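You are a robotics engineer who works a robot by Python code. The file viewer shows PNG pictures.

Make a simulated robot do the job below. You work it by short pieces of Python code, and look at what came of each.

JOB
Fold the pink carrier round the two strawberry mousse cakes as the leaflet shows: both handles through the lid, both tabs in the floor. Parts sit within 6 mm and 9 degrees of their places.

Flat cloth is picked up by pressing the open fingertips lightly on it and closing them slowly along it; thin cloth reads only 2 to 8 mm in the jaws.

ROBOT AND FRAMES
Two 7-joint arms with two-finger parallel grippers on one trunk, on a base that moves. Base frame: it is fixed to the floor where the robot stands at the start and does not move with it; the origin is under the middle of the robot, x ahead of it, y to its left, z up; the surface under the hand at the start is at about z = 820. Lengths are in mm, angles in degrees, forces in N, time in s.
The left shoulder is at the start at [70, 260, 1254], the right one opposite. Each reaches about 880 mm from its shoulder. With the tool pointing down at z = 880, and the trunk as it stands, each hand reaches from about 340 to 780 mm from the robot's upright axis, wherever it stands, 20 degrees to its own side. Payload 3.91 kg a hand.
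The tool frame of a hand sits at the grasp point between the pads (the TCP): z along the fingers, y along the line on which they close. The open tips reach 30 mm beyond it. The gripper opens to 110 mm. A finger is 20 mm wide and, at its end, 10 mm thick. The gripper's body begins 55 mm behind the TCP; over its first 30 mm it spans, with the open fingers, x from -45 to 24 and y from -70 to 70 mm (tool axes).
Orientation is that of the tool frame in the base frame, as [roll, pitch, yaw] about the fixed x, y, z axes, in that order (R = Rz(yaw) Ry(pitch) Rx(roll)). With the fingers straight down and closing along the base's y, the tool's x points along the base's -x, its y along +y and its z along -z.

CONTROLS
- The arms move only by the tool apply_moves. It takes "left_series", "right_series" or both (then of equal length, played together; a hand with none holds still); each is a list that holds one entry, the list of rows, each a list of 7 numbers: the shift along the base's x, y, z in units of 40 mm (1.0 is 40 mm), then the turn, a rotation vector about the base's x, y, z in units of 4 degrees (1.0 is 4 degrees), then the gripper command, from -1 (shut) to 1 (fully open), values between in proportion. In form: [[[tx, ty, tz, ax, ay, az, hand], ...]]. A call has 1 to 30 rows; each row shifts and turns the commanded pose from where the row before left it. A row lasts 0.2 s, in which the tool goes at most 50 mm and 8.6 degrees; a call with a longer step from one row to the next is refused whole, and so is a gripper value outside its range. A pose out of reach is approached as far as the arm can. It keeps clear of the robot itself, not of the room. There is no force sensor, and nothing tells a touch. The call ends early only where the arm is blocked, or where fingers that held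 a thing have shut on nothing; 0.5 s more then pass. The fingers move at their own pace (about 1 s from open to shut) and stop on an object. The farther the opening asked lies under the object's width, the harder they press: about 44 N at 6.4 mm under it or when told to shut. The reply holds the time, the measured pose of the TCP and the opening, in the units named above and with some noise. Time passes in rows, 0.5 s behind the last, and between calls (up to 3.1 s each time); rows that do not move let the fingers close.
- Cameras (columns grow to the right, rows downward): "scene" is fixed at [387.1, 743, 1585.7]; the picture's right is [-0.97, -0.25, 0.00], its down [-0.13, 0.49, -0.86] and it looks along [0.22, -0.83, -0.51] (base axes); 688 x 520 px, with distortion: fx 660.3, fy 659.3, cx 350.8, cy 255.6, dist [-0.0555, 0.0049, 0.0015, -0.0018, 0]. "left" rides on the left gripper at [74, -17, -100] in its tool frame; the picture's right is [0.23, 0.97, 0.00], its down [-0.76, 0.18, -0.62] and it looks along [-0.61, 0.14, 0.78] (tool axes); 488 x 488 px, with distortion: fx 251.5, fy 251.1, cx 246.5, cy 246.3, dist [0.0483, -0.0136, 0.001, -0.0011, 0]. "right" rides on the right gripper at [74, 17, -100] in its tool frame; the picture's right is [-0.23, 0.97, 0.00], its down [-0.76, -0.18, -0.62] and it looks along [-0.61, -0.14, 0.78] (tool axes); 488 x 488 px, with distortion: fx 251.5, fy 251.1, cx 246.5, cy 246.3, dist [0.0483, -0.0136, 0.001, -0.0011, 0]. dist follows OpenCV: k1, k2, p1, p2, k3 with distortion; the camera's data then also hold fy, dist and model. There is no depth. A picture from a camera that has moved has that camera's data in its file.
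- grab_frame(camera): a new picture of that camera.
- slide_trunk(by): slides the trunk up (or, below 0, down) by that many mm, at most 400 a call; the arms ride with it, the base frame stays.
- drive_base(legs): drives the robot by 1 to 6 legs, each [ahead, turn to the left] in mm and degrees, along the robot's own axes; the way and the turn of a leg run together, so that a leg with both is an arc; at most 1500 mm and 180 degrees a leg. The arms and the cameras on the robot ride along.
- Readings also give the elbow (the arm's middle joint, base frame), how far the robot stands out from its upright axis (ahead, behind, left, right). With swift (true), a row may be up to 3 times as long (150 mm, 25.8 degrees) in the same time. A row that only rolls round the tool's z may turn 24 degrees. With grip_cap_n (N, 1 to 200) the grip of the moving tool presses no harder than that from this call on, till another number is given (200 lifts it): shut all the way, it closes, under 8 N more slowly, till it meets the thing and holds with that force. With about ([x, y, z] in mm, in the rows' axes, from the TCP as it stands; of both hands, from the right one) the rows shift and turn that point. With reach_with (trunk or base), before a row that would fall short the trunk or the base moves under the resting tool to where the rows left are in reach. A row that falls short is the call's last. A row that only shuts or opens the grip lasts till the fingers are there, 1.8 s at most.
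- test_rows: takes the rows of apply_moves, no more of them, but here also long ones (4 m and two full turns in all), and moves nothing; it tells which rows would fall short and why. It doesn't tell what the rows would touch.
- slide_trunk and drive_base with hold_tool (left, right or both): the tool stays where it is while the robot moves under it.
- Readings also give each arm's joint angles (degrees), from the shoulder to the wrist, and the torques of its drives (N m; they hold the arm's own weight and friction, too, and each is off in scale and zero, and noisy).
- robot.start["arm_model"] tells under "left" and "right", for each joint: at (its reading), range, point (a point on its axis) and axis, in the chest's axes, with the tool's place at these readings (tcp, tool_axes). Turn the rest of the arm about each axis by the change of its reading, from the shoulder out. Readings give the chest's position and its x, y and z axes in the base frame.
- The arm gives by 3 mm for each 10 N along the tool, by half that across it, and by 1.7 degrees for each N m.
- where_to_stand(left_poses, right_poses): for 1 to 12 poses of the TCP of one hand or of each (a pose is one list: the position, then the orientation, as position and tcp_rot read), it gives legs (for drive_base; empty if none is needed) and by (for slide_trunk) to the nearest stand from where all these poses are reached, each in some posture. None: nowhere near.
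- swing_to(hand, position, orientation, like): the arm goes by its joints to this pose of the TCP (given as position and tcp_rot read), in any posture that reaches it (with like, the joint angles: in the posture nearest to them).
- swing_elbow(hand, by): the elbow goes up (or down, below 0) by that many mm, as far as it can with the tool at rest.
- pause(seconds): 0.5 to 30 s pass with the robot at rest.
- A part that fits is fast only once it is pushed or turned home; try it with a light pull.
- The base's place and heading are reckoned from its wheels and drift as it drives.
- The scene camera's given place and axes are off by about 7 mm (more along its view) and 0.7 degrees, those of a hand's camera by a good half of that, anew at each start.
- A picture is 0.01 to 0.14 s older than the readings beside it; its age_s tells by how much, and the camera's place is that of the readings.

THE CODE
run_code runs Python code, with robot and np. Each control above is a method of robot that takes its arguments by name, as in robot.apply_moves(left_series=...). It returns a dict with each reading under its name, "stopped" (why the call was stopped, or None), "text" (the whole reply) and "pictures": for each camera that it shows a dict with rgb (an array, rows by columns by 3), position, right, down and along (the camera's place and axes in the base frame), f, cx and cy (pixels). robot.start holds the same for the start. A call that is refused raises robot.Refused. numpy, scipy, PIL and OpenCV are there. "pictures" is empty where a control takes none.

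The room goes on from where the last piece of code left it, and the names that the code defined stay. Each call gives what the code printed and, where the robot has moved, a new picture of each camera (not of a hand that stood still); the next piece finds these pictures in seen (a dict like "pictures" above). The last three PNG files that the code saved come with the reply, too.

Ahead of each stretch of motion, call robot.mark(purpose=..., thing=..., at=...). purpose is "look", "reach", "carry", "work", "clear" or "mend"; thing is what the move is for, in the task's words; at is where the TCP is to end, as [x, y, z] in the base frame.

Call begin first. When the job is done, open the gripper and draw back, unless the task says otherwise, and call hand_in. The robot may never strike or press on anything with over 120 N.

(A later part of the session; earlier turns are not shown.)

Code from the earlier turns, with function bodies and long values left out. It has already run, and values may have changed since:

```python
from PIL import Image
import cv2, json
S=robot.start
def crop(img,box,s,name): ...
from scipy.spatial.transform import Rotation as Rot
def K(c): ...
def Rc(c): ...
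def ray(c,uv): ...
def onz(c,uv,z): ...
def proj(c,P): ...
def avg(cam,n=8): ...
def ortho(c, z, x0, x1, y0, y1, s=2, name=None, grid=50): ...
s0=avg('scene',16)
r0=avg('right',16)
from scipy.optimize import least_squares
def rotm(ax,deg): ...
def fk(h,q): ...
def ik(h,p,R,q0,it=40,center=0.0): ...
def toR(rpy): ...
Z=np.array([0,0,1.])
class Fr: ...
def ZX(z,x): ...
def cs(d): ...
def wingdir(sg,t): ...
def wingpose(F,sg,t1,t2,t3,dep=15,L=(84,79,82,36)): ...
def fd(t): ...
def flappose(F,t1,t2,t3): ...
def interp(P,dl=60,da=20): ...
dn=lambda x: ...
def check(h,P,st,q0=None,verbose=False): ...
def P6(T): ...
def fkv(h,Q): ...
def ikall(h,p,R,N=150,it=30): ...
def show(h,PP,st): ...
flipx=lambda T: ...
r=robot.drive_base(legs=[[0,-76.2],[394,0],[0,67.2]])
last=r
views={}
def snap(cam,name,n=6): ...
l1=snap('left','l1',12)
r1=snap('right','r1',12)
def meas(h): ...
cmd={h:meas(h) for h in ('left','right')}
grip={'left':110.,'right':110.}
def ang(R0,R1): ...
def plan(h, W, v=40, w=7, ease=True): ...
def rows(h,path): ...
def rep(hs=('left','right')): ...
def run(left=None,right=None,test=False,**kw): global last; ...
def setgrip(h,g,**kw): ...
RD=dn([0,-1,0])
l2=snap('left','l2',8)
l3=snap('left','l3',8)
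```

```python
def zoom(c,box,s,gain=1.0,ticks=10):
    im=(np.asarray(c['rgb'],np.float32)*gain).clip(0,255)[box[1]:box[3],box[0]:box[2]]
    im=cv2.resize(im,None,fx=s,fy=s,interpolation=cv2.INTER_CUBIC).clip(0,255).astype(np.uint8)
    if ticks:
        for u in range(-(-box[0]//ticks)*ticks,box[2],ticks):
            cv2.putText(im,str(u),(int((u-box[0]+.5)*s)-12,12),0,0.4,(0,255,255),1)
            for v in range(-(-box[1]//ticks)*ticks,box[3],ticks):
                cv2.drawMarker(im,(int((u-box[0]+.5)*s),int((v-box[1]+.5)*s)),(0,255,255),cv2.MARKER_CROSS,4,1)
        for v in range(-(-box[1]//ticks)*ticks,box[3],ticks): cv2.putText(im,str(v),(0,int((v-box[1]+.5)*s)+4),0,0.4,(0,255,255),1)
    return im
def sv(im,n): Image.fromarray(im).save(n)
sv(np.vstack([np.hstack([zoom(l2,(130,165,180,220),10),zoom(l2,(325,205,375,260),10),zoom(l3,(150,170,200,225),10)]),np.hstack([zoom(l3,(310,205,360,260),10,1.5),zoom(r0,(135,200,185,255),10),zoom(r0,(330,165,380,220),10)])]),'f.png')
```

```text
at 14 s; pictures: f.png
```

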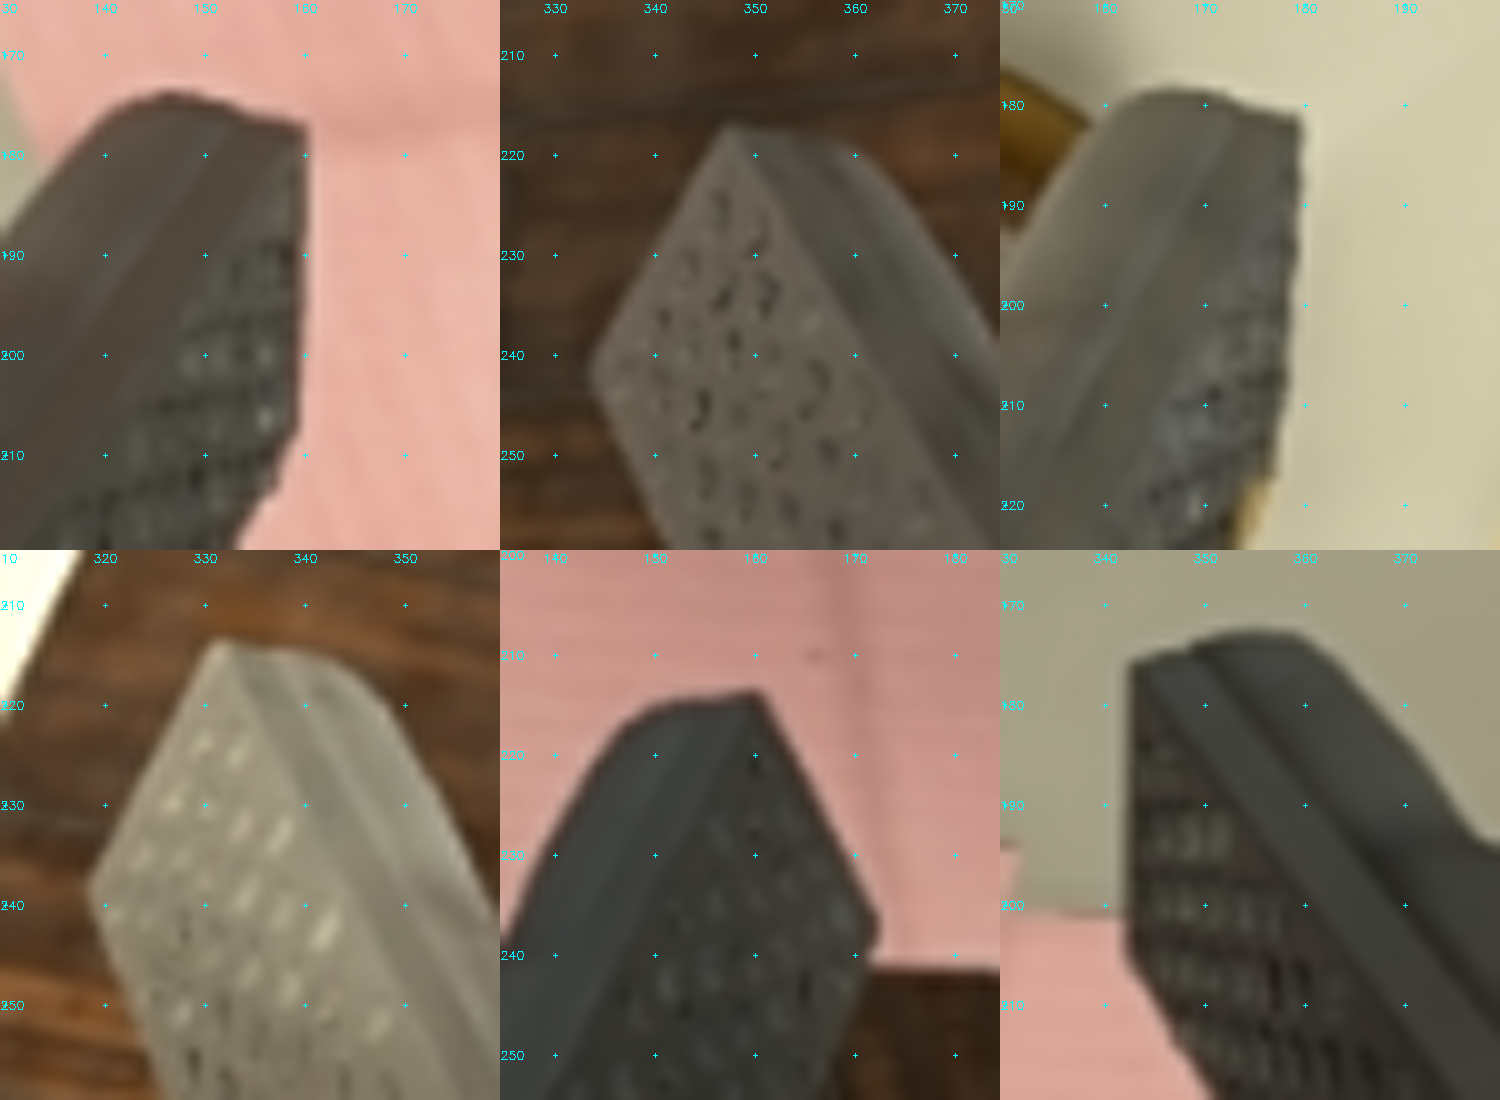

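```python
NOM={'left':(np.array([74,-17,-100.]),np.array([[0.2282,0.9736,0],[-0.7617,0.1785,-0.6229],[-0.6064,0.1421,0.7823]])),
     'right':(np.array([74,17,-100.]),np.array([[-0.2275,0.9738,0],[-0.7617,-0.178,-0.623],[-0.6067,-0.1417,0.7822]]))}
def orth(M): u,s,v=np.linalg.svd(M); return u@v
NOM={h:(p,orth(R)) for h,(p,R) in NOM.items()}
r0.update(cam='right',tcp=np.array(S['right_position']),R=toR(S['right_tcp_rot'])); s0['cam']='scene'; views.update(r0=r0,s0=s0)
def rv(v): return Rot.from_rotvec(np.radians(v)).as_matrix()
def o2p(c,s,x1,y1,d): return {k:proj(c,[x1-v[1]/s,y1-v[0]/s,820])[0] for k,v in d.items()}
def c2p(x0,y0,s,d): return {k:np.array([x0+v[0]/s-.5,y0+v[1]/s-.5]) for k,v in d.items()}
obs={}
obs['l1']=o2p(l1,1.7,800,50,dict(FL=(678,355),FR=(961,432),Lrf=(684,334),Lrb=(724,181),Ltb=(457,110),Rtf=(1232,490),Rtb=(1275,338),Rh=(1286,424.5),sl=(749,356),sr=(896,398),T=(997,636)))
obs['l2']=o2p(l2,2,900,100,dict(FL=(901,631),Lrf=(907,609),Lrb=(957,432),Ltb=(642,346),Ltf=(594,519),Lh=(577.2,419.7),sl=(984,635)))
obs['r1']=o2p(r1,1.7,800,-400,dict(Rtb=(526,341),Rtf=(484,489),Rh=(537,423.7)))
obs['s0']=c2p(270,205,6,dict(FL=(750,603),FR=(961,372),Lrf=(722,596),Lrb=(490,520),Rrf=(942,363),Rrb=(718,306),Ltb=(238,762),Ltf=(483,851),Rtb=(897,135),Rtf=(1106,186),Lh=(324.7,835.7),Rh=(1020,142),sl=(782,536),sr=(895,418)))
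obs['r0']=c2p(70,150,4,dict(FL=(1047,178),FR=(596,156),Lrf=(1041,204),Rrf=(593,184),Lrb=(987,391),Rrb=(600,373),Ltf=(1458,224),Rtf=(158,159),Rtb=(219,356),Rh=(137,263),sr=(702,185),sl=(936,196)))
del obs['l1']['T']
fobs=[('left',110,[(160.3,176.8),(159.4,207),(347.2,216.6),(333.2,241.8)]),('left',88.8,[(179.8,181.2),(177.7,211.5),(330.6,213.3),(318,238.5)]),('right',110,[(160.6,213.1),(172.6,237.2),(342.2,175.6),(342,205)])]
def mk(c,p,R):
    d=dict(c); d['position']=p; d['right'],d['down'],d['along']=R; return d
def toolpose(c):
    h=c['cam']; R2=orth(Rc(c)).T@NOM[h][1]; R=orth(R2+c['R']); p=(c['position']-R@NOM[h][0]+c['tcp'])/2
    return p,R
def handcam(c,he,d=np.zeros(6),tp=None):
    h=c['cam']; p,R=tp or toolpose(c); p=p+d[:3]; R=rv(d[3:])@R
    return mk(c,p+R@(NOM[h][0]+he[:3]),NOM[h][1]@rv(he[3:]).T@R.T)
def scenecam(c,d): return mk(c,s0['position']+d[:3],orth(Rc(s0))@rv(d[3:]).T)
names=sorted({k for o in obs.values() for k in o}); vn=['l1','l2','r1','r0']
P0=np.array([np.mean([onz(views[v],obs[v][k],820)[0] for v in obs if k in obs[v]],0) for k in names])
def unpack(x): return dict(left=x[:6],right=x[6:12],scene=x[12:18]),x[18:22],x[22:22+6*len(vn)].reshape(-1,6),x[22+6*len(vn):].reshape(-1,3)
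def res(x):
    he,f,dv,P=unpack(x); r=[]
    for h in ('left','right'): r+=list(he[h]/[2.5,2.5,2.5,.4,.4,.4])
    r+=list(he['scene']/[15,15,8,.7,.7,1]); r+=list(f[:3]/[.4,1,.5])+[f[3]/5]
    for i,v in enumerate(vn): r+=list(dv[i]/([.8,.8,.8,.08,.08,.08] if v!='r0' else [12,12,.8,.08,.08,1]))
    for v,o in obs.items():
        c=scenecam(s0,he['scene']) if v=='s0' else handcam(views[v],he[views[v]['cam']],dv[vn.index(v)])
        r+=list(((proj(c,P[[names.index(k) for k in o]])-np.array(list(o.values())))/0.4).ravel())
    for k,p in zip(names,P): r.append((p[2]-821.5-f[3])/(3 if k in('Rtf','Rtb','Rh') else .2))
    for h,g,uv in fobs:
        c=handcam(dict(l1,cam=h),he[h],tp=(np.zeros(3),np.eye(3))); w=10+f[0]; y=g/2+f[1]; z=30+f[2]
        r+=list(((proj(c,[[w,-y,z],[-w,-y,z],[w,y,z],[-w,y,z]])-uv)/0.4).ravel())
    return np.array(r)
sol=least_squares(res,np.r_[np.zeros(22+6*len(vn)),P0.ravel()],loss='soft_l1')
HE,f,dv,P=unpack(sol.x); sd=np.sqrt(np.diag(np.linalg.inv(sol.jac.T@sol.jac)))
print({k:v.round(2) for k,v in HE.items()},f.round(2),dv.round(2),sd[:22].round(2),sol.cost,sep='\n')
for k,p in zip(names,P): print(k,p.round(1))
print(sol.fun[-24:].round(1))
```

```text
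{'left': array([-0.72, -5.23, -0.26,  0.05,  0.44, -0.01]), 'right': array([ 2.81, -1.63, -5.99,  0.01,  0.25, -0.32]), 'scene': array([ 3.65, -0.97,  0.44, -0.33, -0.43, -0.02])}
[-0.44 -0.11  0.09 -2.09]
[[ 0.13 -0.05 -0.01  0.01 -0.   -0.02]
 [-0.03  0.01 -0.13 -0.01  0.    0.03]
 [-0.15  0.03  0.01  0.    0.01  0.  ]
 [ 9.66  2.76  0.17  0.01  0.    0.14]]
[0.94 0.56 1.16 0.16 0.22 0.13 1.   0.74 1.23 0.2  0.28 0.16 7.52 6.07 6.3  0.2  0.37 0.2  0.12 0.45 0.5  1.87]
20.210317772385388
FL [ 588.  -354.5  819.4]
FR [ 541.8 -520.3  819.4]
Lh [ 692.5 -194.1  819.5]
Lrb [ 687.7 -382.3  819.4]
Lrf [ 599.  -357.4  819.4]
Ltb [ 730.  -225.5  819.4]
Ltf [ 643.4 -201.5  819.4]
Rh [ 547.1 -712.4  818.5]
Rrb [ 640.6 -547.6  819.4]
Rrf [ 551.8 -524.4  819.4]
Rtb [ 597.  -705.4  818.3]
Rtf [ 508.2 -680.5  818.5]
sl [ 586.1 -396.1  819.4]
sr [ 561.6 -483.1  819.4]
[-1.  -0.1 -0.2  0.9  0.1  0.5  0.  -0.6  0.6 -0.   0.4 -1.1  0.3  0.1 -0.5  0.1 -0.5 -0.   0.6  0.2  0.2 -0.2 -0.3  0.1]
at 14 s; pictures: none, as the robot has not moved
```

```python
def cal(c,d=np.zeros(6)): return scenecam(c,HE['scene']) if c['cam']=='scene' else handcam(c,HE[c['cam']],d)
PT=dict(zip(names,P))
d=(PT['Ltb']+PT['Ltf'])-(PT['Rtb']+PT['Rtf']); hd=np.degrees(np.arctan2(d[1],d[0]))-90
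O=np.mean([PT[k] for k in ['Ltb','Ltf','Rtb','Rtf','Lrb','Lrf','Rrb','Rrf']],0); O[2]=819.4
C0=Fr(O,hd); print(O,hd)
for k in PT: print(k,C0.inv(PT[k]).round(1))
def planeimg(c,o,u,v,ur,vr,s=4,grid=10,gain=1):
    # image right = u, image up = v
    us=np.arange(ur[0],ur[1],1/s); vs=np.arange(vr[1],vr[0],-1/s); U,V=np.meshgrid(us,vs)
    uv=proj(c,np.array(o)+U.reshape(-1,1)*np.array(u)+V.reshape(-1,1)*np.array(v)).reshape(*U.shape,2).astype(np.float32)
    im=(cv2.remap(np.asarray(c['rgb'],np.float32),uv[...,0],uv[...,1],cv2.INTER_CUBIC)*gain).clip(0,255).astype(np.uint8)
    if grid:
        for a in range(-(-ur[0]//grid)*grid,ur[1],grid):
            cv2.putText(im,str(a),(int((a-ur[0])*s)-10,12),0,0.35,(0,90,255),1)
            for b in range(-(-vr[0]//grid)*grid,vr[1],grid): cv2.drawMarker(im,(int((a-ur[0])*s),int((vr[1]-b)*s)),(0,120,255),cv2.MARKER_CROSS,3,1)
        for b in range(-(-vr[0]//grid)*grid,vr[1],grid): cv2.putText(im,str(b),(0,int((vr[1]-b)*s)+4),0,0.35,(0,90,255),1)
    return im
A,B=C0.R[:,0],C0.R[:,1]
sv(planeimg(cal(r0,dv[3]),C0.O,-B,A,(-100,300),(-70,160),4),'o1.png')
sv(np.hstack([planeimg(cal(s0),C0.O,-B,A,(-100,150),(20,320),3),planeimg(cal(l2),C0.O,-B,A,(-300,0),(-100,200),3)]),'o2.png')
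def circ(Pn):
    Pn=np.array(Pn)[:,:2]; s=least_squares(lambda x:np.linalg.norm(Pn-x[:2],axis=1)-x[2],np.r_[Pn.mean(0),30]); return s.x.round(1),np.abs(s.fun).max().round(1)
px=lambda L,s,x0=0,y0=0:np.array(L)/s-.5+[x0,y0]
def tri(*cu):
    M=np.zeros((3,3)); b=np.zeros(3)
    for c,uv in cu: d=ray(c,uv)[0]; N=np.eye(3)-np.outer(d,d); M+=N; b+=N@c['position']
    p=np.linalg.solve(M,b); return p,[np.linalg.norm(proj(c,p)[0]-np.ravel(uv)).round(1) for c,uv in cu]
c3=cal(l3)
for z in (820,823):
  print('board1',circ(onz(c3,px([(641,450),(650,395),(690,340),(770,313),(850,345),(882,390),(892,445),(655,505)],3),z)))
  print('board2',circ(onz(c3,px([(302,590),(315,550),(345,526),(390,516),(440,526),(470,543)],3),z)))
print('berry',tri((c3,px((772,521),3)),(cal(l1),px((1610,695),3.5,0,100)),(cal(s0),(327.3,373.5))))
print('berry2',tri((c3,px((350,700),3)),(cal(s0),px((881,1110),5,70,160))))
print('bottom1',circ(onz(c3,px([(672,430),(690,395),(725,364),(770,353),(820,368),(850,398),(864,430)],3),823)))
sv(zoom(s0,(215,335,365,460),8),'c.png')
```

```text
[ 619.70573759 -453.08217655  819.4       ] -15.623334302687311
FL [-57.1  86.4  -0. ]
FR [-57.  -85.8   0. ]
Lh [  0.4 269.    0.1]
Lrb [46.5 86.4  0. ]
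Lrf [-45.7  86.6  -0. ]
Ltb [ 44.9 248.9   0. ]
Ltf [-44.9 248.7  -0. ]
Rh [  -0.1 -269.3   -0.9]
Rrb [ 45.6 -85.4   0. ]
Rrf [-46.2 -87.    0. ]
Rtb [  46.1 -249.1   -1.1]
Rtf [ -46.2 -249.    -0.9]
sl [-47.7  45.8   0. ]
sr [-47.9 -44.6   0. ]
board1 (array([642.8, -50. ,  38.1]), np.float64(0.2))
board2 (array([765.1,   2.6,  38.2]), np.float64(0.3))
board1 (array([642.8, -50.9,  37.7]), np.float64(0.2))
board2 (array([763.6,   1. ,  37.7]), np.float64(0.3))
berry (array([641.94238447, -52.0168618 , 876.3266676 ]), [np.float64(1.0), np.float64(0.4), np.float64(0.2)])
berry2 (array([764.81747475,  -2.76381683, 875.0890521 ]), [np.float64(0.6), np.float64(0.3)])
bottom1 (array([642.4, -48.9,  29.9]), np.float64(0.2))
at 14 s; pictures: o1.png, o2.png, c.png
```

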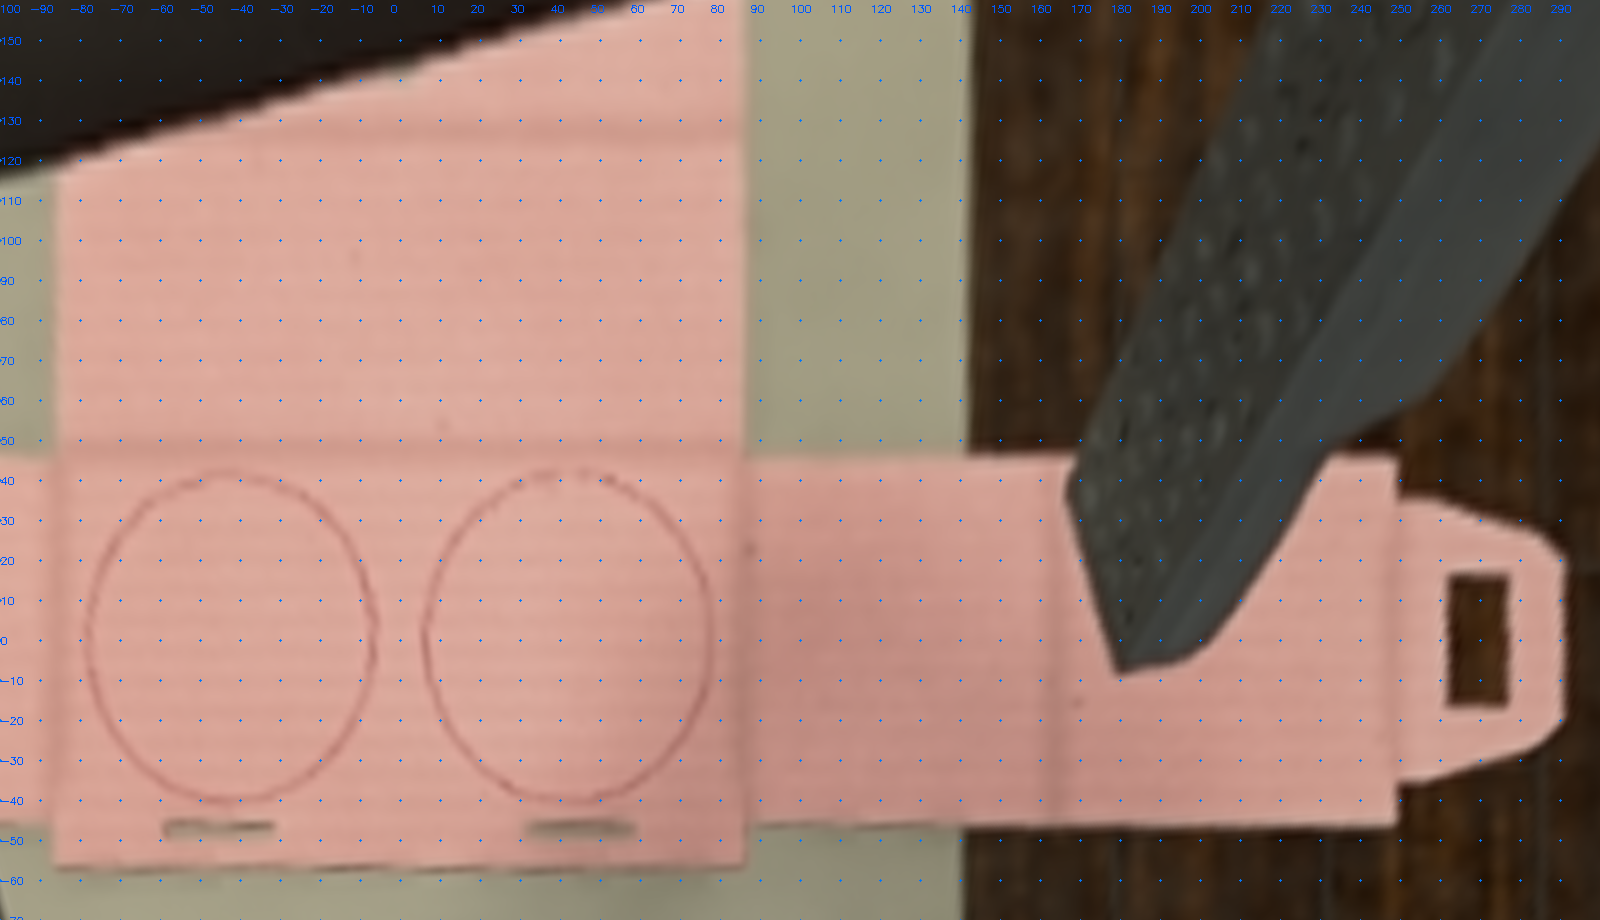

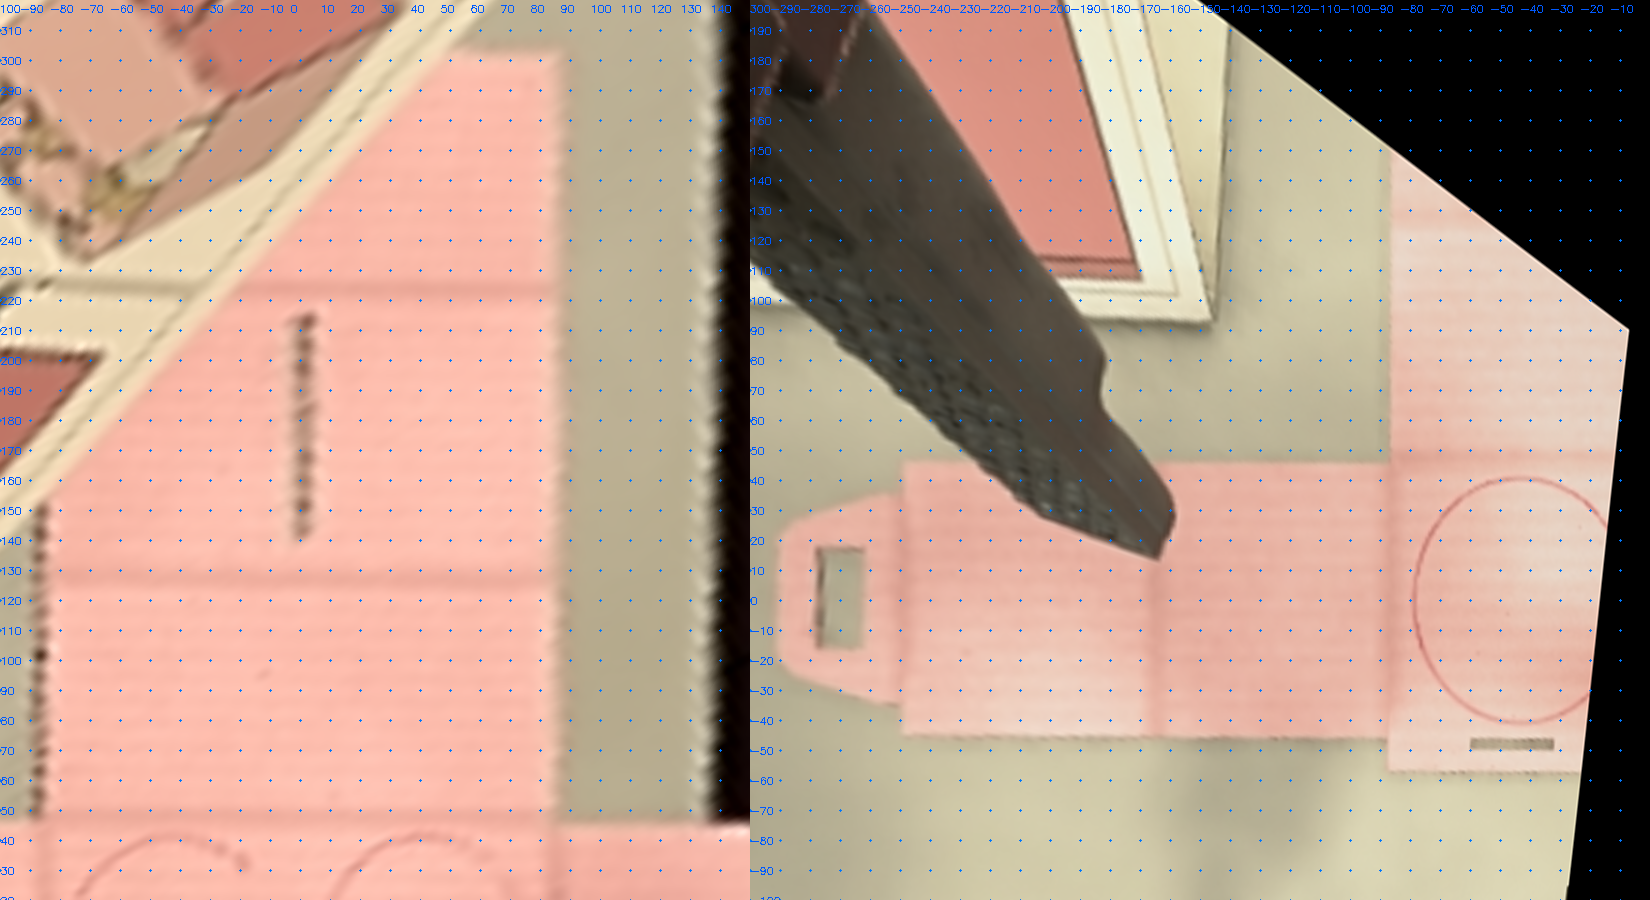

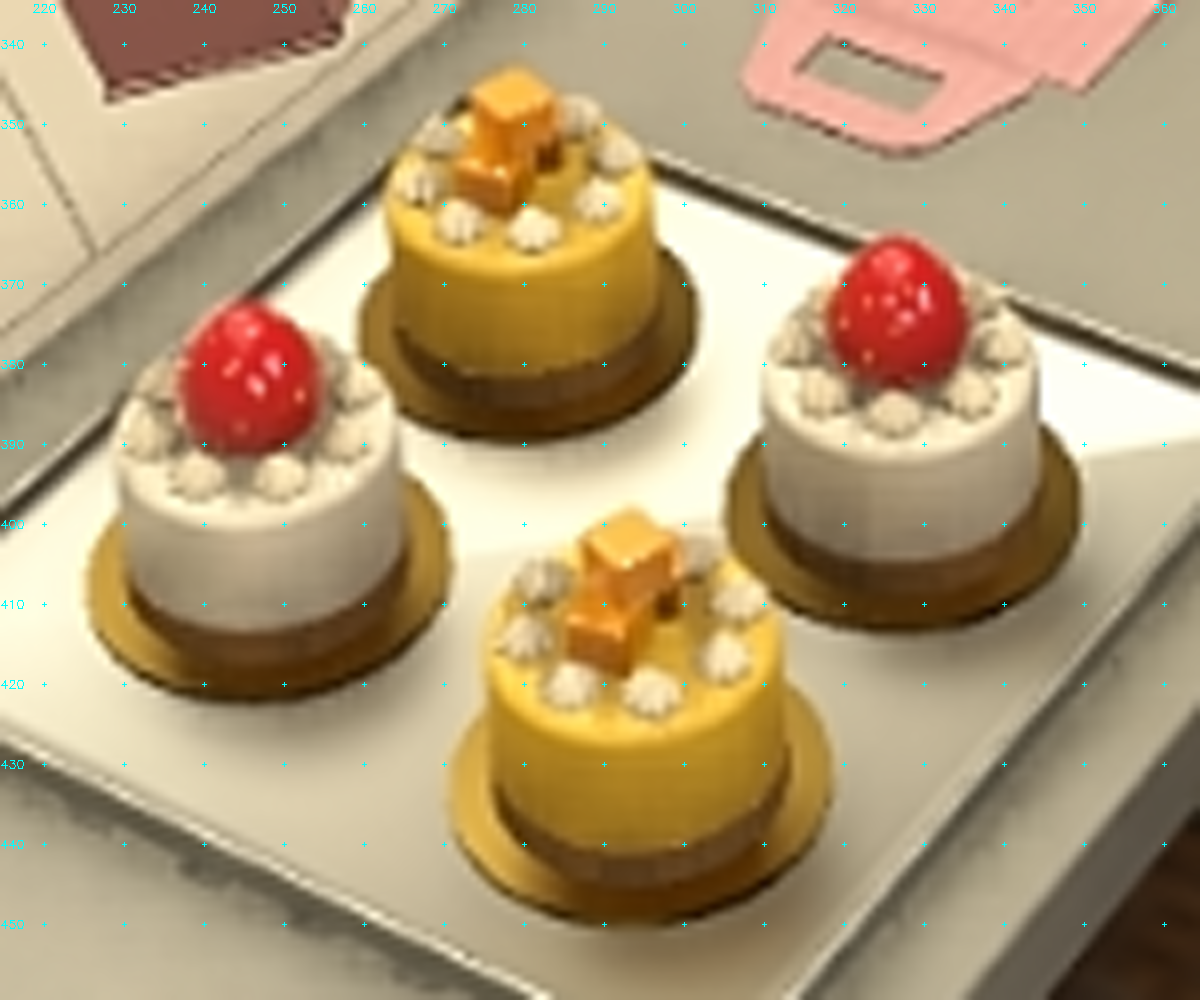

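```python
robot.mark(purpose='reach',thing='first strawberry mousse cake',at=[642.6,-51,860])
run(left=plan('left',[([642.6,-51,915],RD,80),([642.6,-51,860],RD,78)],v=22))
l4=snap('left','l4',6)
setgrip('left',0,grip_cap_n=5)
print(last['left_joint torques'])
```

```text
left t 15.8 p [642.  -50.8 861. ] err [-0.6  0.2  1. ] [ 0.   0.1 -0.1] gap 79.8 q [  92.   52. -122.   97.  -60.   -2. -142.] elb [ 507.   97. 1247.] chest 1254.9
left t 17.7 p [643.3 -50.5 860.1] err [0.7 0.5 0.1] [ 0.   0.1 -0.1] gap 55.4 q [  92.   52. -122.   97.  -60.   -2. -142.] elb [ 504.   94. 1248.] chest 1254.7
[20.56, 0.0, 6.22, -0.73, 0.15, 0.12, -0.24]
at 18 s; pictures: scene, left
```

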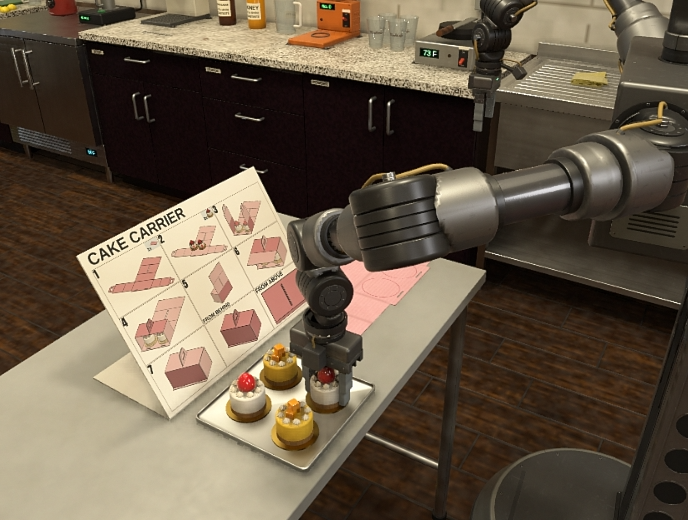

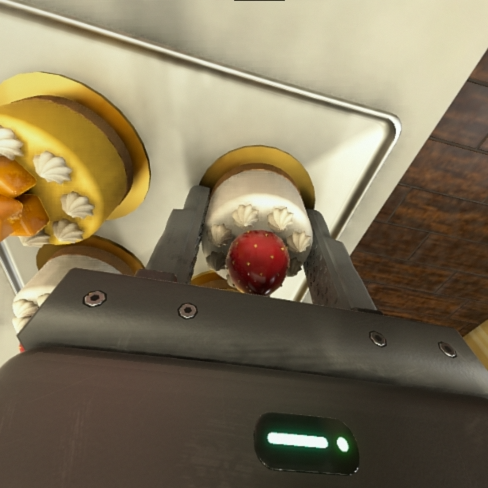

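```python
l5=snap('left','l5',6)
def smooth(W,h,r=3):
    P=[(cmd[h][0],cmd[h][1],grip[h])]
    for T in W: P.append((np.array(T[0],float),T[1],T[2] if len(T)>2 else P[-1][2]))
    def mix(a,b,f): return (a[0]+(b[0]-a[0])*f,Rot.from_rotvec(Rot.from_matrix(b[1]@a[1].T).as_rotvec()*f).as_matrix()@a[1],a[2]+(b[2]-a[2])*f)
    out=[]
    for a,b,c in zip(P[:-2],P[1:-1],P[2:]):
        f1=min(.5,r/max(1e-6,np.linalg.norm(b[0]-a[0]))); f2=min(.5,r/max(1e-6,np.linalg.norm(c[0]-b[0])))
        s,e=mix(b,a,f1),mix(b,c,f2)
        for t in np.linspace(0,1,5): out.append(mix(mix(s,b,t),mix(b,e,t),t))
    return out+[P[-1]]
tg=C0.p(0.5,-42.5,0); tg[2]=876
robot.mark(purpose='carry',thing='first strawberry mousse cake',at=[float(tg[0]),float(tg[1]),859])
pa=plan('left',smooth([([642.6,-53,905],RD),([tg[0],tg[1]+30,900],RD),(tg,RD)],'left',25),v=32)
t=run(left=pa,test=True)
if 'every row' in t['text']:
    run(left=pa); l6=snap('left','l6',8)
    sv(planeimg(cal(l6),C0.O,-B,A,(-100,170),(-90,200),4),'o1.png')
```

```text
17 rows: every row is in reach
left t 22.1 p [ 610.  -492.8  876.5] err [1.3 1.3 0.5] [0.2 0.2 0. ] gap 47.5 q [  88.   -8. -112.   70.  -68.    5. -107.] elb [ 561. -281. 1228.] chest 1252.3
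at 22 s; pictures: scene, left, o1.png
```

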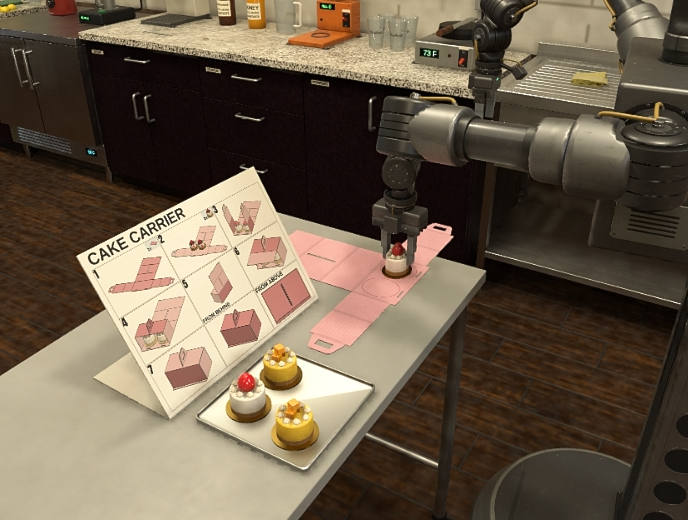

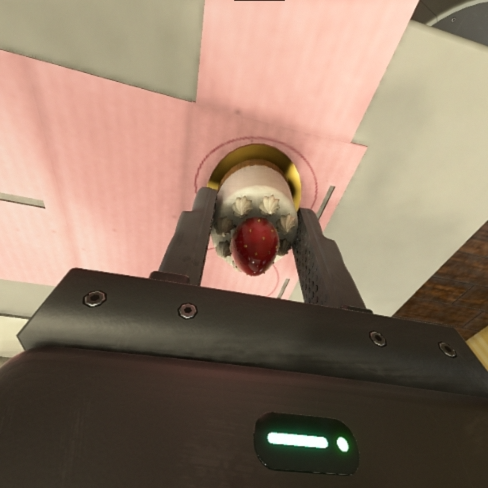

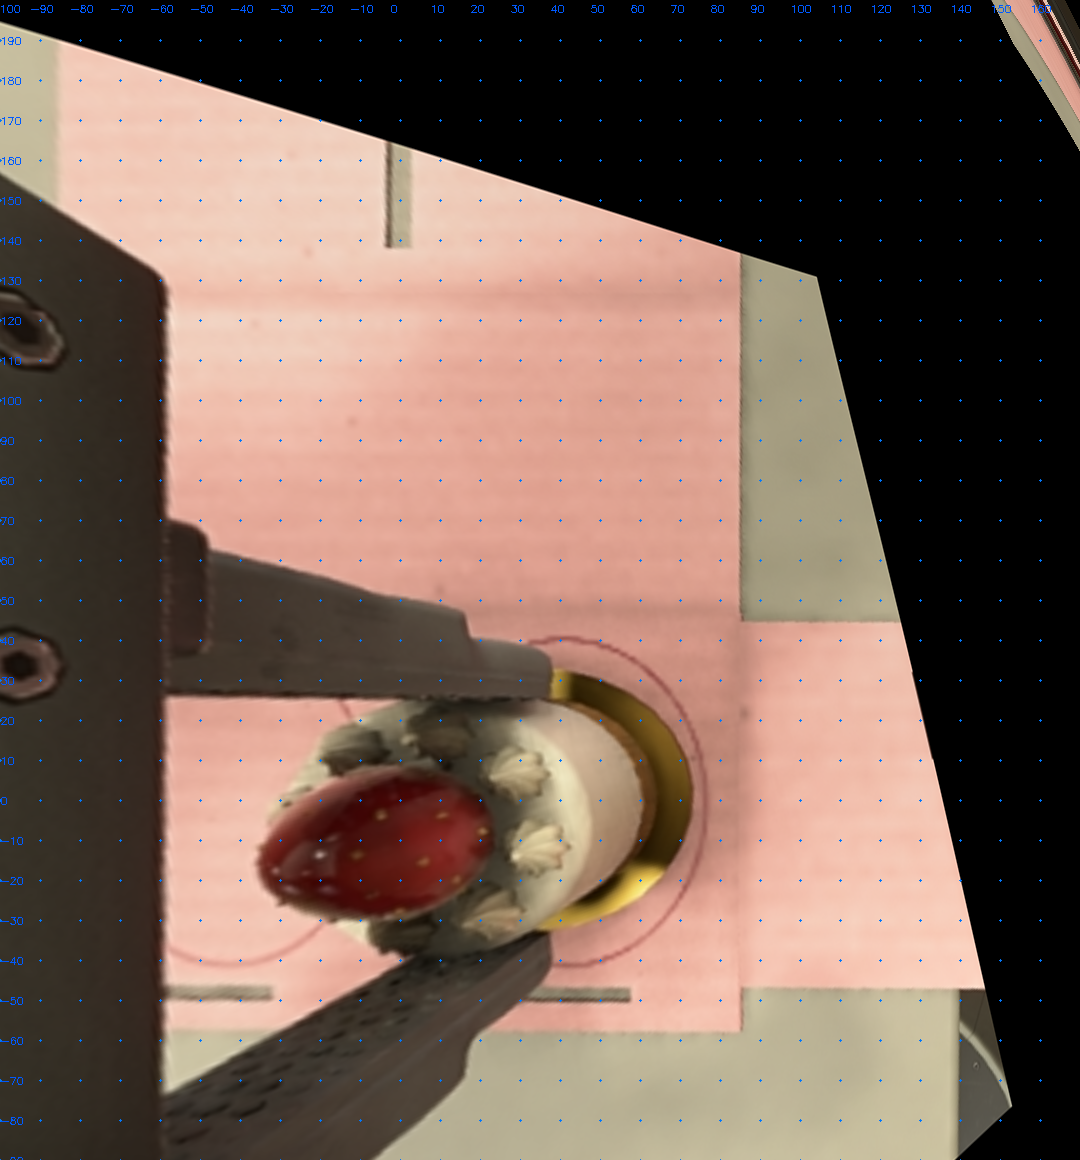

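```python
tg=C0.p(0,-42.5,0); tg[2]=859
pa=plan('left',[(tg,RD)],v=9)
run(left=pa+[pa[-1]]+[(tg,RD,76)])
l7=snap('left','l7',8)
sv(np.hstack([zoom(c,(170,120,340,310),3,1,0) for c in (l4,l5,l7)]),'o2.png')
sv(planeimg(cal(l7),C0.O+[0,0,2],-B,A,(-60,120),(-70,70),5),'o1.png')
```

```text
left t 23.8 p [ 608.7 -492.7  860. ] err [0.4 1.3 1. ] [0.1 0.2 0.1] gap 75.9 q [  86.   -8. -114.   69.  -67.    4. -107.] elb [ 559. -280. 1216.] chest 1252.4
at 24 s; pictures: scene, left, o2.png, o1.png
```

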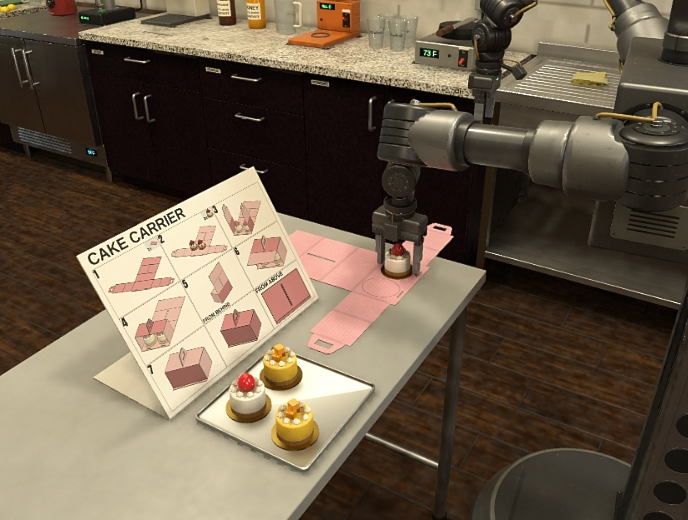

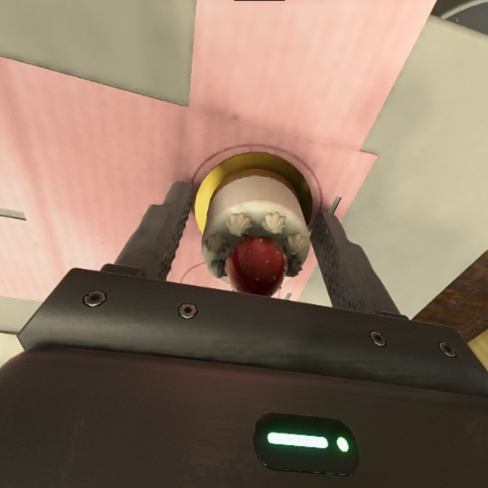

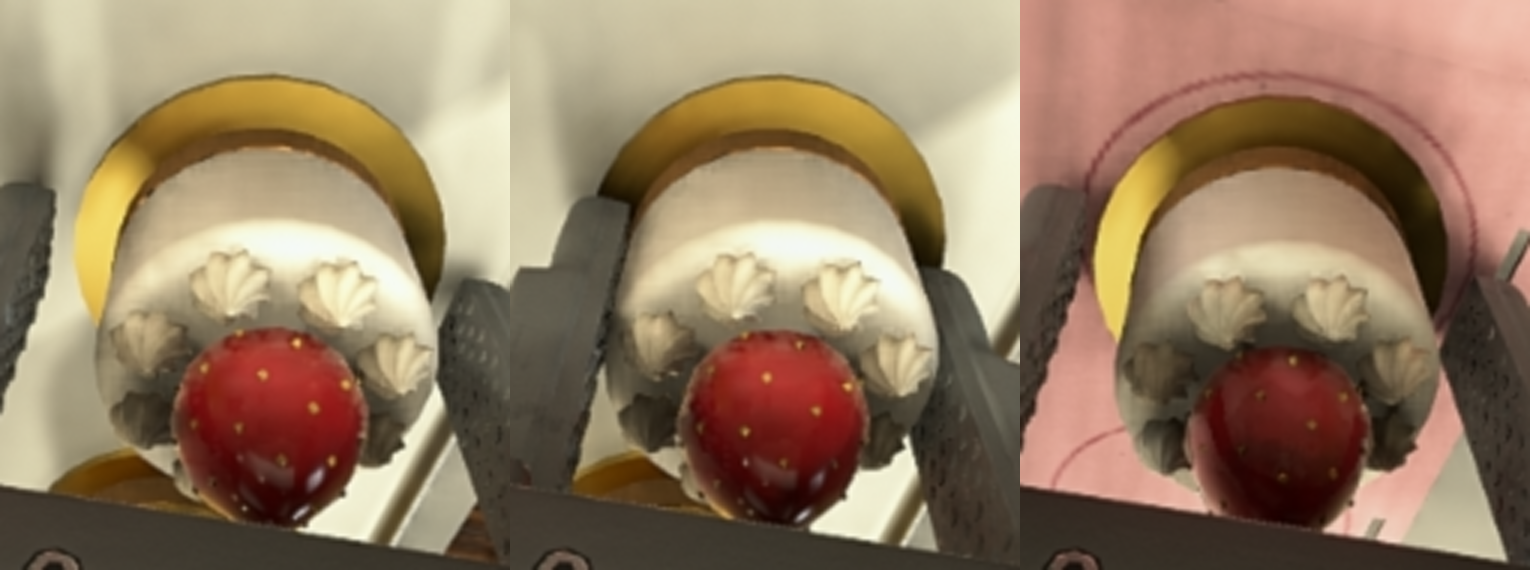

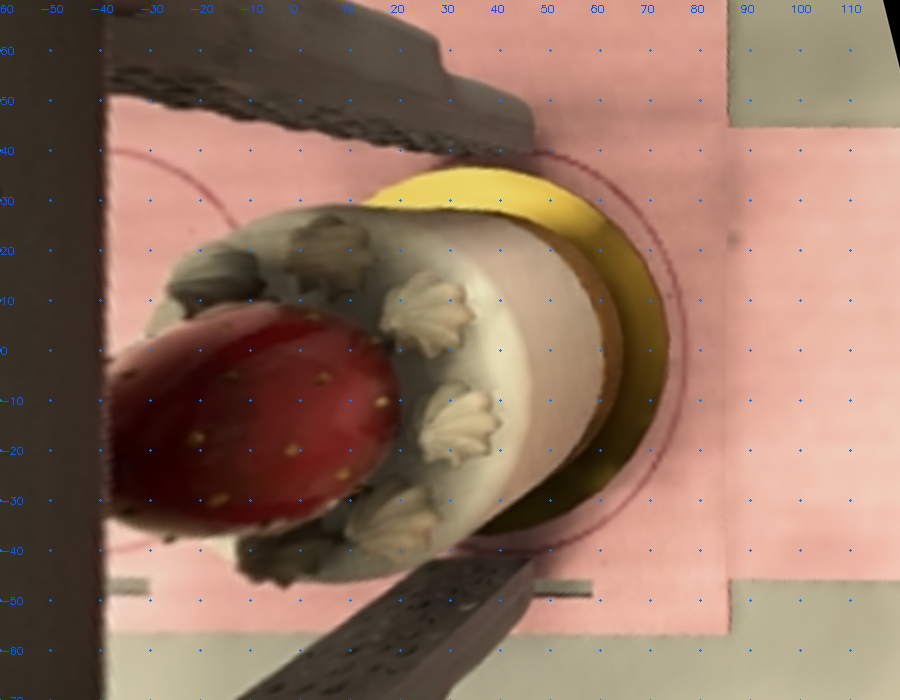

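```python
l7=snap('left','l7',8); s1=snap('scene','s1',8)
from scipy.ndimage import map_coordinates, gaussian_filter1d
def samp(c,Pn):
    uv=proj(c,Pn); return np.stack([map_coordinates(c['rgb'][...,k],[uv[:,1],uv[:,0]],order=1) for k in range(3)],1)
def board(c,cen,z,angs,r0_=33,r1_=42):
    pts=[]
    for a in angs:
        d=rotm(Z,a)@(-B); rr=np.arange(r0_,r1_,0.1); Pn=np.r_[cen[:2],z]+rr[:,None]*d
        col=samp(c,Pn); g=gaussian_filter1d(col[:,2],4,order=1); pts.append(Pn[g.argmax()])
    return circ(pts)
for z in (820,821.5,823):
    print(z,'l4',board(cal(l4),[642.6,-51],z,range(-80,81,10)))
    o=board(cal(l7),C0.p(0,-36,0),z,range(-80,81,10)); print('l7',o,C0.inv(o[0]).round(1))
def berry(c,P,rad=25):
    uv=proj(c,P)[0]; im=c['rgb']; yy,xx=np.mgrid[:im.shape[0],:im.shape[1]]
    m=((xx-uv[0])**2+(yy-uv[1])**2<rad**2)&(im[...,0]>2.2*im[...,1])&(im[...,0]>40)
    h=cv2.convexHull(np.c_[xx[m],yy[m]].astype(np.int32)); M=cv2.moments(h); return np.array([M['m10'],M['m01']])/M['m00']
print(C0.inv(tri((cal(l7),px((1280-1020,440),3,170,120)),(cal(s1),berry(cal(s1),C0.p(0,-38,56),12)))[0]))
sv(np.hstack([zoom(c,(170,120,340,310),3,1,0) for c in (l4,l6,l7)]),'o2.png')
sv(zoom(s1,(355,225,440,310),10),'o1.png')
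```

```text
820 l4 (array([642.6, -47.6,  39. ]), np.float64(0.3))
l7 (array([ 610.2, -487.6,   37.3]), np.float64(0.4)) [   0.1  -35.8 -782.1]
821.5 l4 (array([642.6, -48.4,  38.6]), np.float64(0.3))
l7 (array([ 610.2, -488.3,   37. ]), np.float64(0.5)) [   0.3  -36.5 -782.4]
823 l4 (array([642.5, -49.4,  38. ]), np.float64(0.3))
l7 (array([ 610.3, -489.1,   36.7]), np.float64(0.4)) [   0.6  -37.2 -782.7]
[  0.40262767 -37.71364509  54.00427509]
at 24 s; pictures: o2.png, o1.png
```

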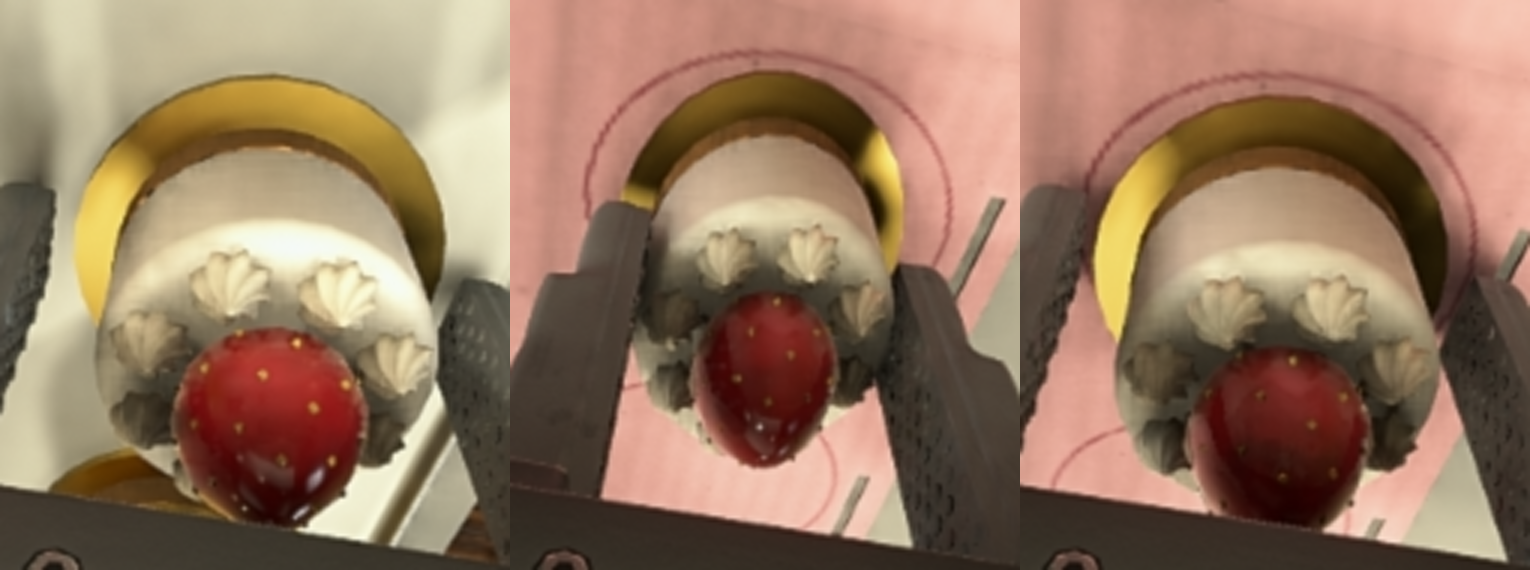

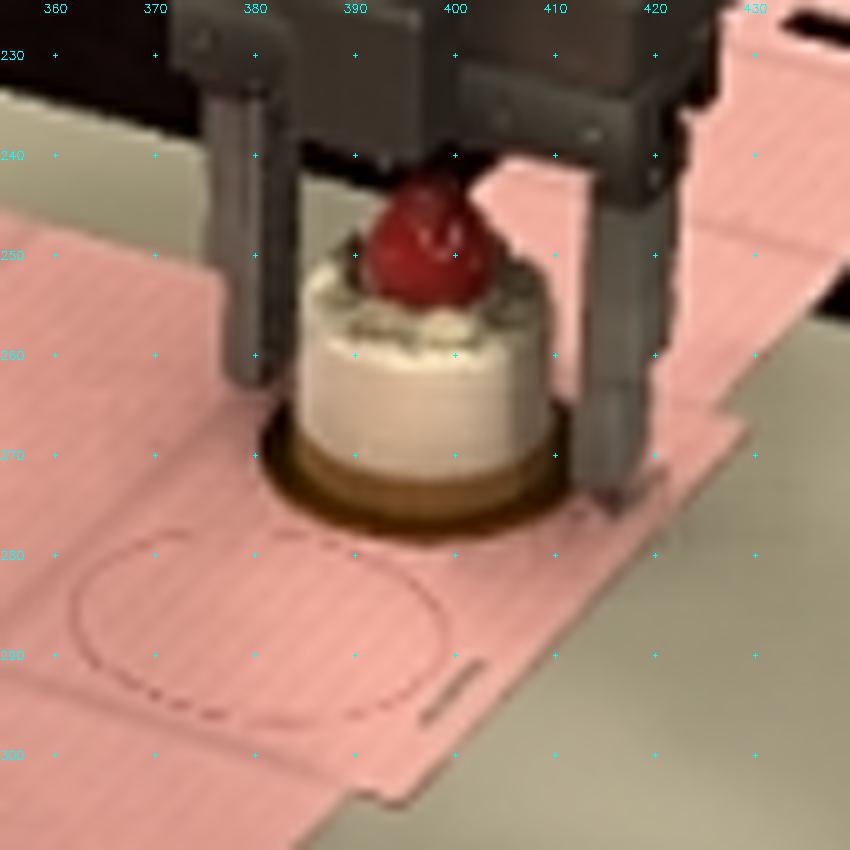

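```python
def cp(a,b,z,F=None): p=(F or C0).p(a,b,0); p[2]=z; return p
def mark(pur,thing,at): robot.mark(purpose=pur,thing=thing,at=[round(float(v),1) for v in at])
mark('mend','first strawberry mousse cake',cp(0,-44,857))
run(left=plan('left',[(cp(-0.2,-38.7,857),RD,64)],v=4)+[(cp(-0.2,-38.7,857),RD,51)]*3,grip_cap_n=2.5)
l8=snap('left','l8',6)
```

```text
STOPPED stopped in row 6 (left hand): the held thing left the tool; the commanded pose is now the measured one time_s: 27.3
left_position: [609.6, -489.1, 858.7]
left_tcp_rot: [179.8, 0.0, -105.6]
left_finger_gap: 51.4
left_joint angles: [85.9, -7.8, -113.7, 69.3, -66.8, 4.4, -107.6]
left_joint torques: [25.28, -0.36, 5.75, -1.42, 0.17, 0.06, -0.27]
left_elbow: [559.6, -280.5, 1216.8]
right_position: [474.9, -912.4, 1064.9]
right_tcp_rot: [-180.0, -0.1, 170.8]
right_finger_gap: 110.0
right_joint angles: [-
left t 27.3 p [ 609.6 -489.1  858.7] err [0.5 1.2 1.7] [0.1 0.2 0.1] gap 51.4 q [  86.   -8. -114.   69.  -67.    4. -108.] elb [ 560. -280. 1217.] chest 1252.4
at 27 s; pictures: scene, left
```

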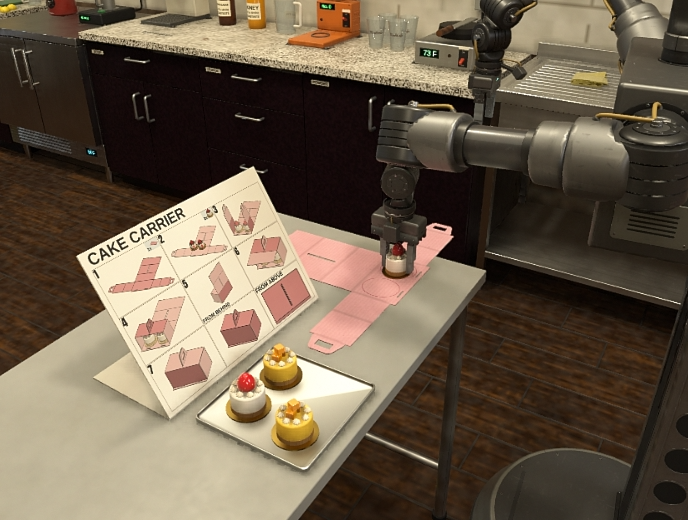

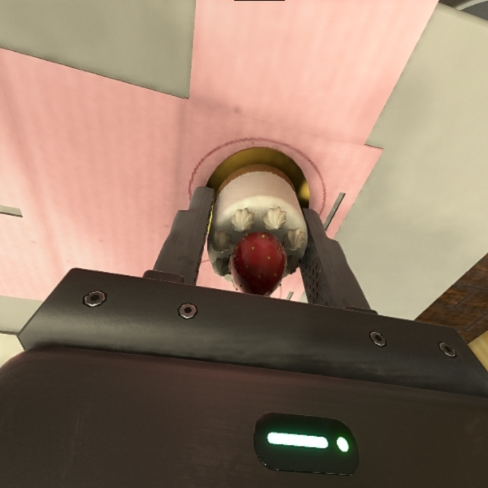

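```python
p=cmd['left'][0]; R=cmd['left'][1]
pa=[(p+[0,0,3]-B*0.7,R,51),(p+[0,0,3]-B*4.8,R,51),(p+[0,0,-0.3]-B*5.3,R,51),(p+[0,0,-0.3]-B*5.3,R,51),(p+[0,0,-0.3]-B*5.3,R,78)]
run(left=pa)
l9=snap('left','l9',8)
for z in (820,821.5):
    o=board(cal(l9),C0.p(0,-42,0),z,range(-80,81,10),33,40); print('l9',o,C0.inv(o[0]).round(1))
sv(planeimg(cal(l9),C0.O,-B,A,(-60,120),(-70,70),5),'o1.png')
```

```text
left t 28.8 p [ 609.6 -495.2  857.8] err [ 1.4 -1.  -0.6] [ 0.1  0.1 -0.1] gap 78.2 q [  86.   -9. -114.   68.  -67.    5. -108.] elb [ 559. -286. 1213.] chest 1252.4
l9 (array([ 609.8, -493.2,   36.4]), np.float64(2.2)) [   1.3  -41.3 -783. ]
l9 (array([ 609.3, -494.7,   35.3]), np.float64(0.8)) [   1.2  -42.9 -784.1]
at 29 s; pictures: scene, left, o1.png
```

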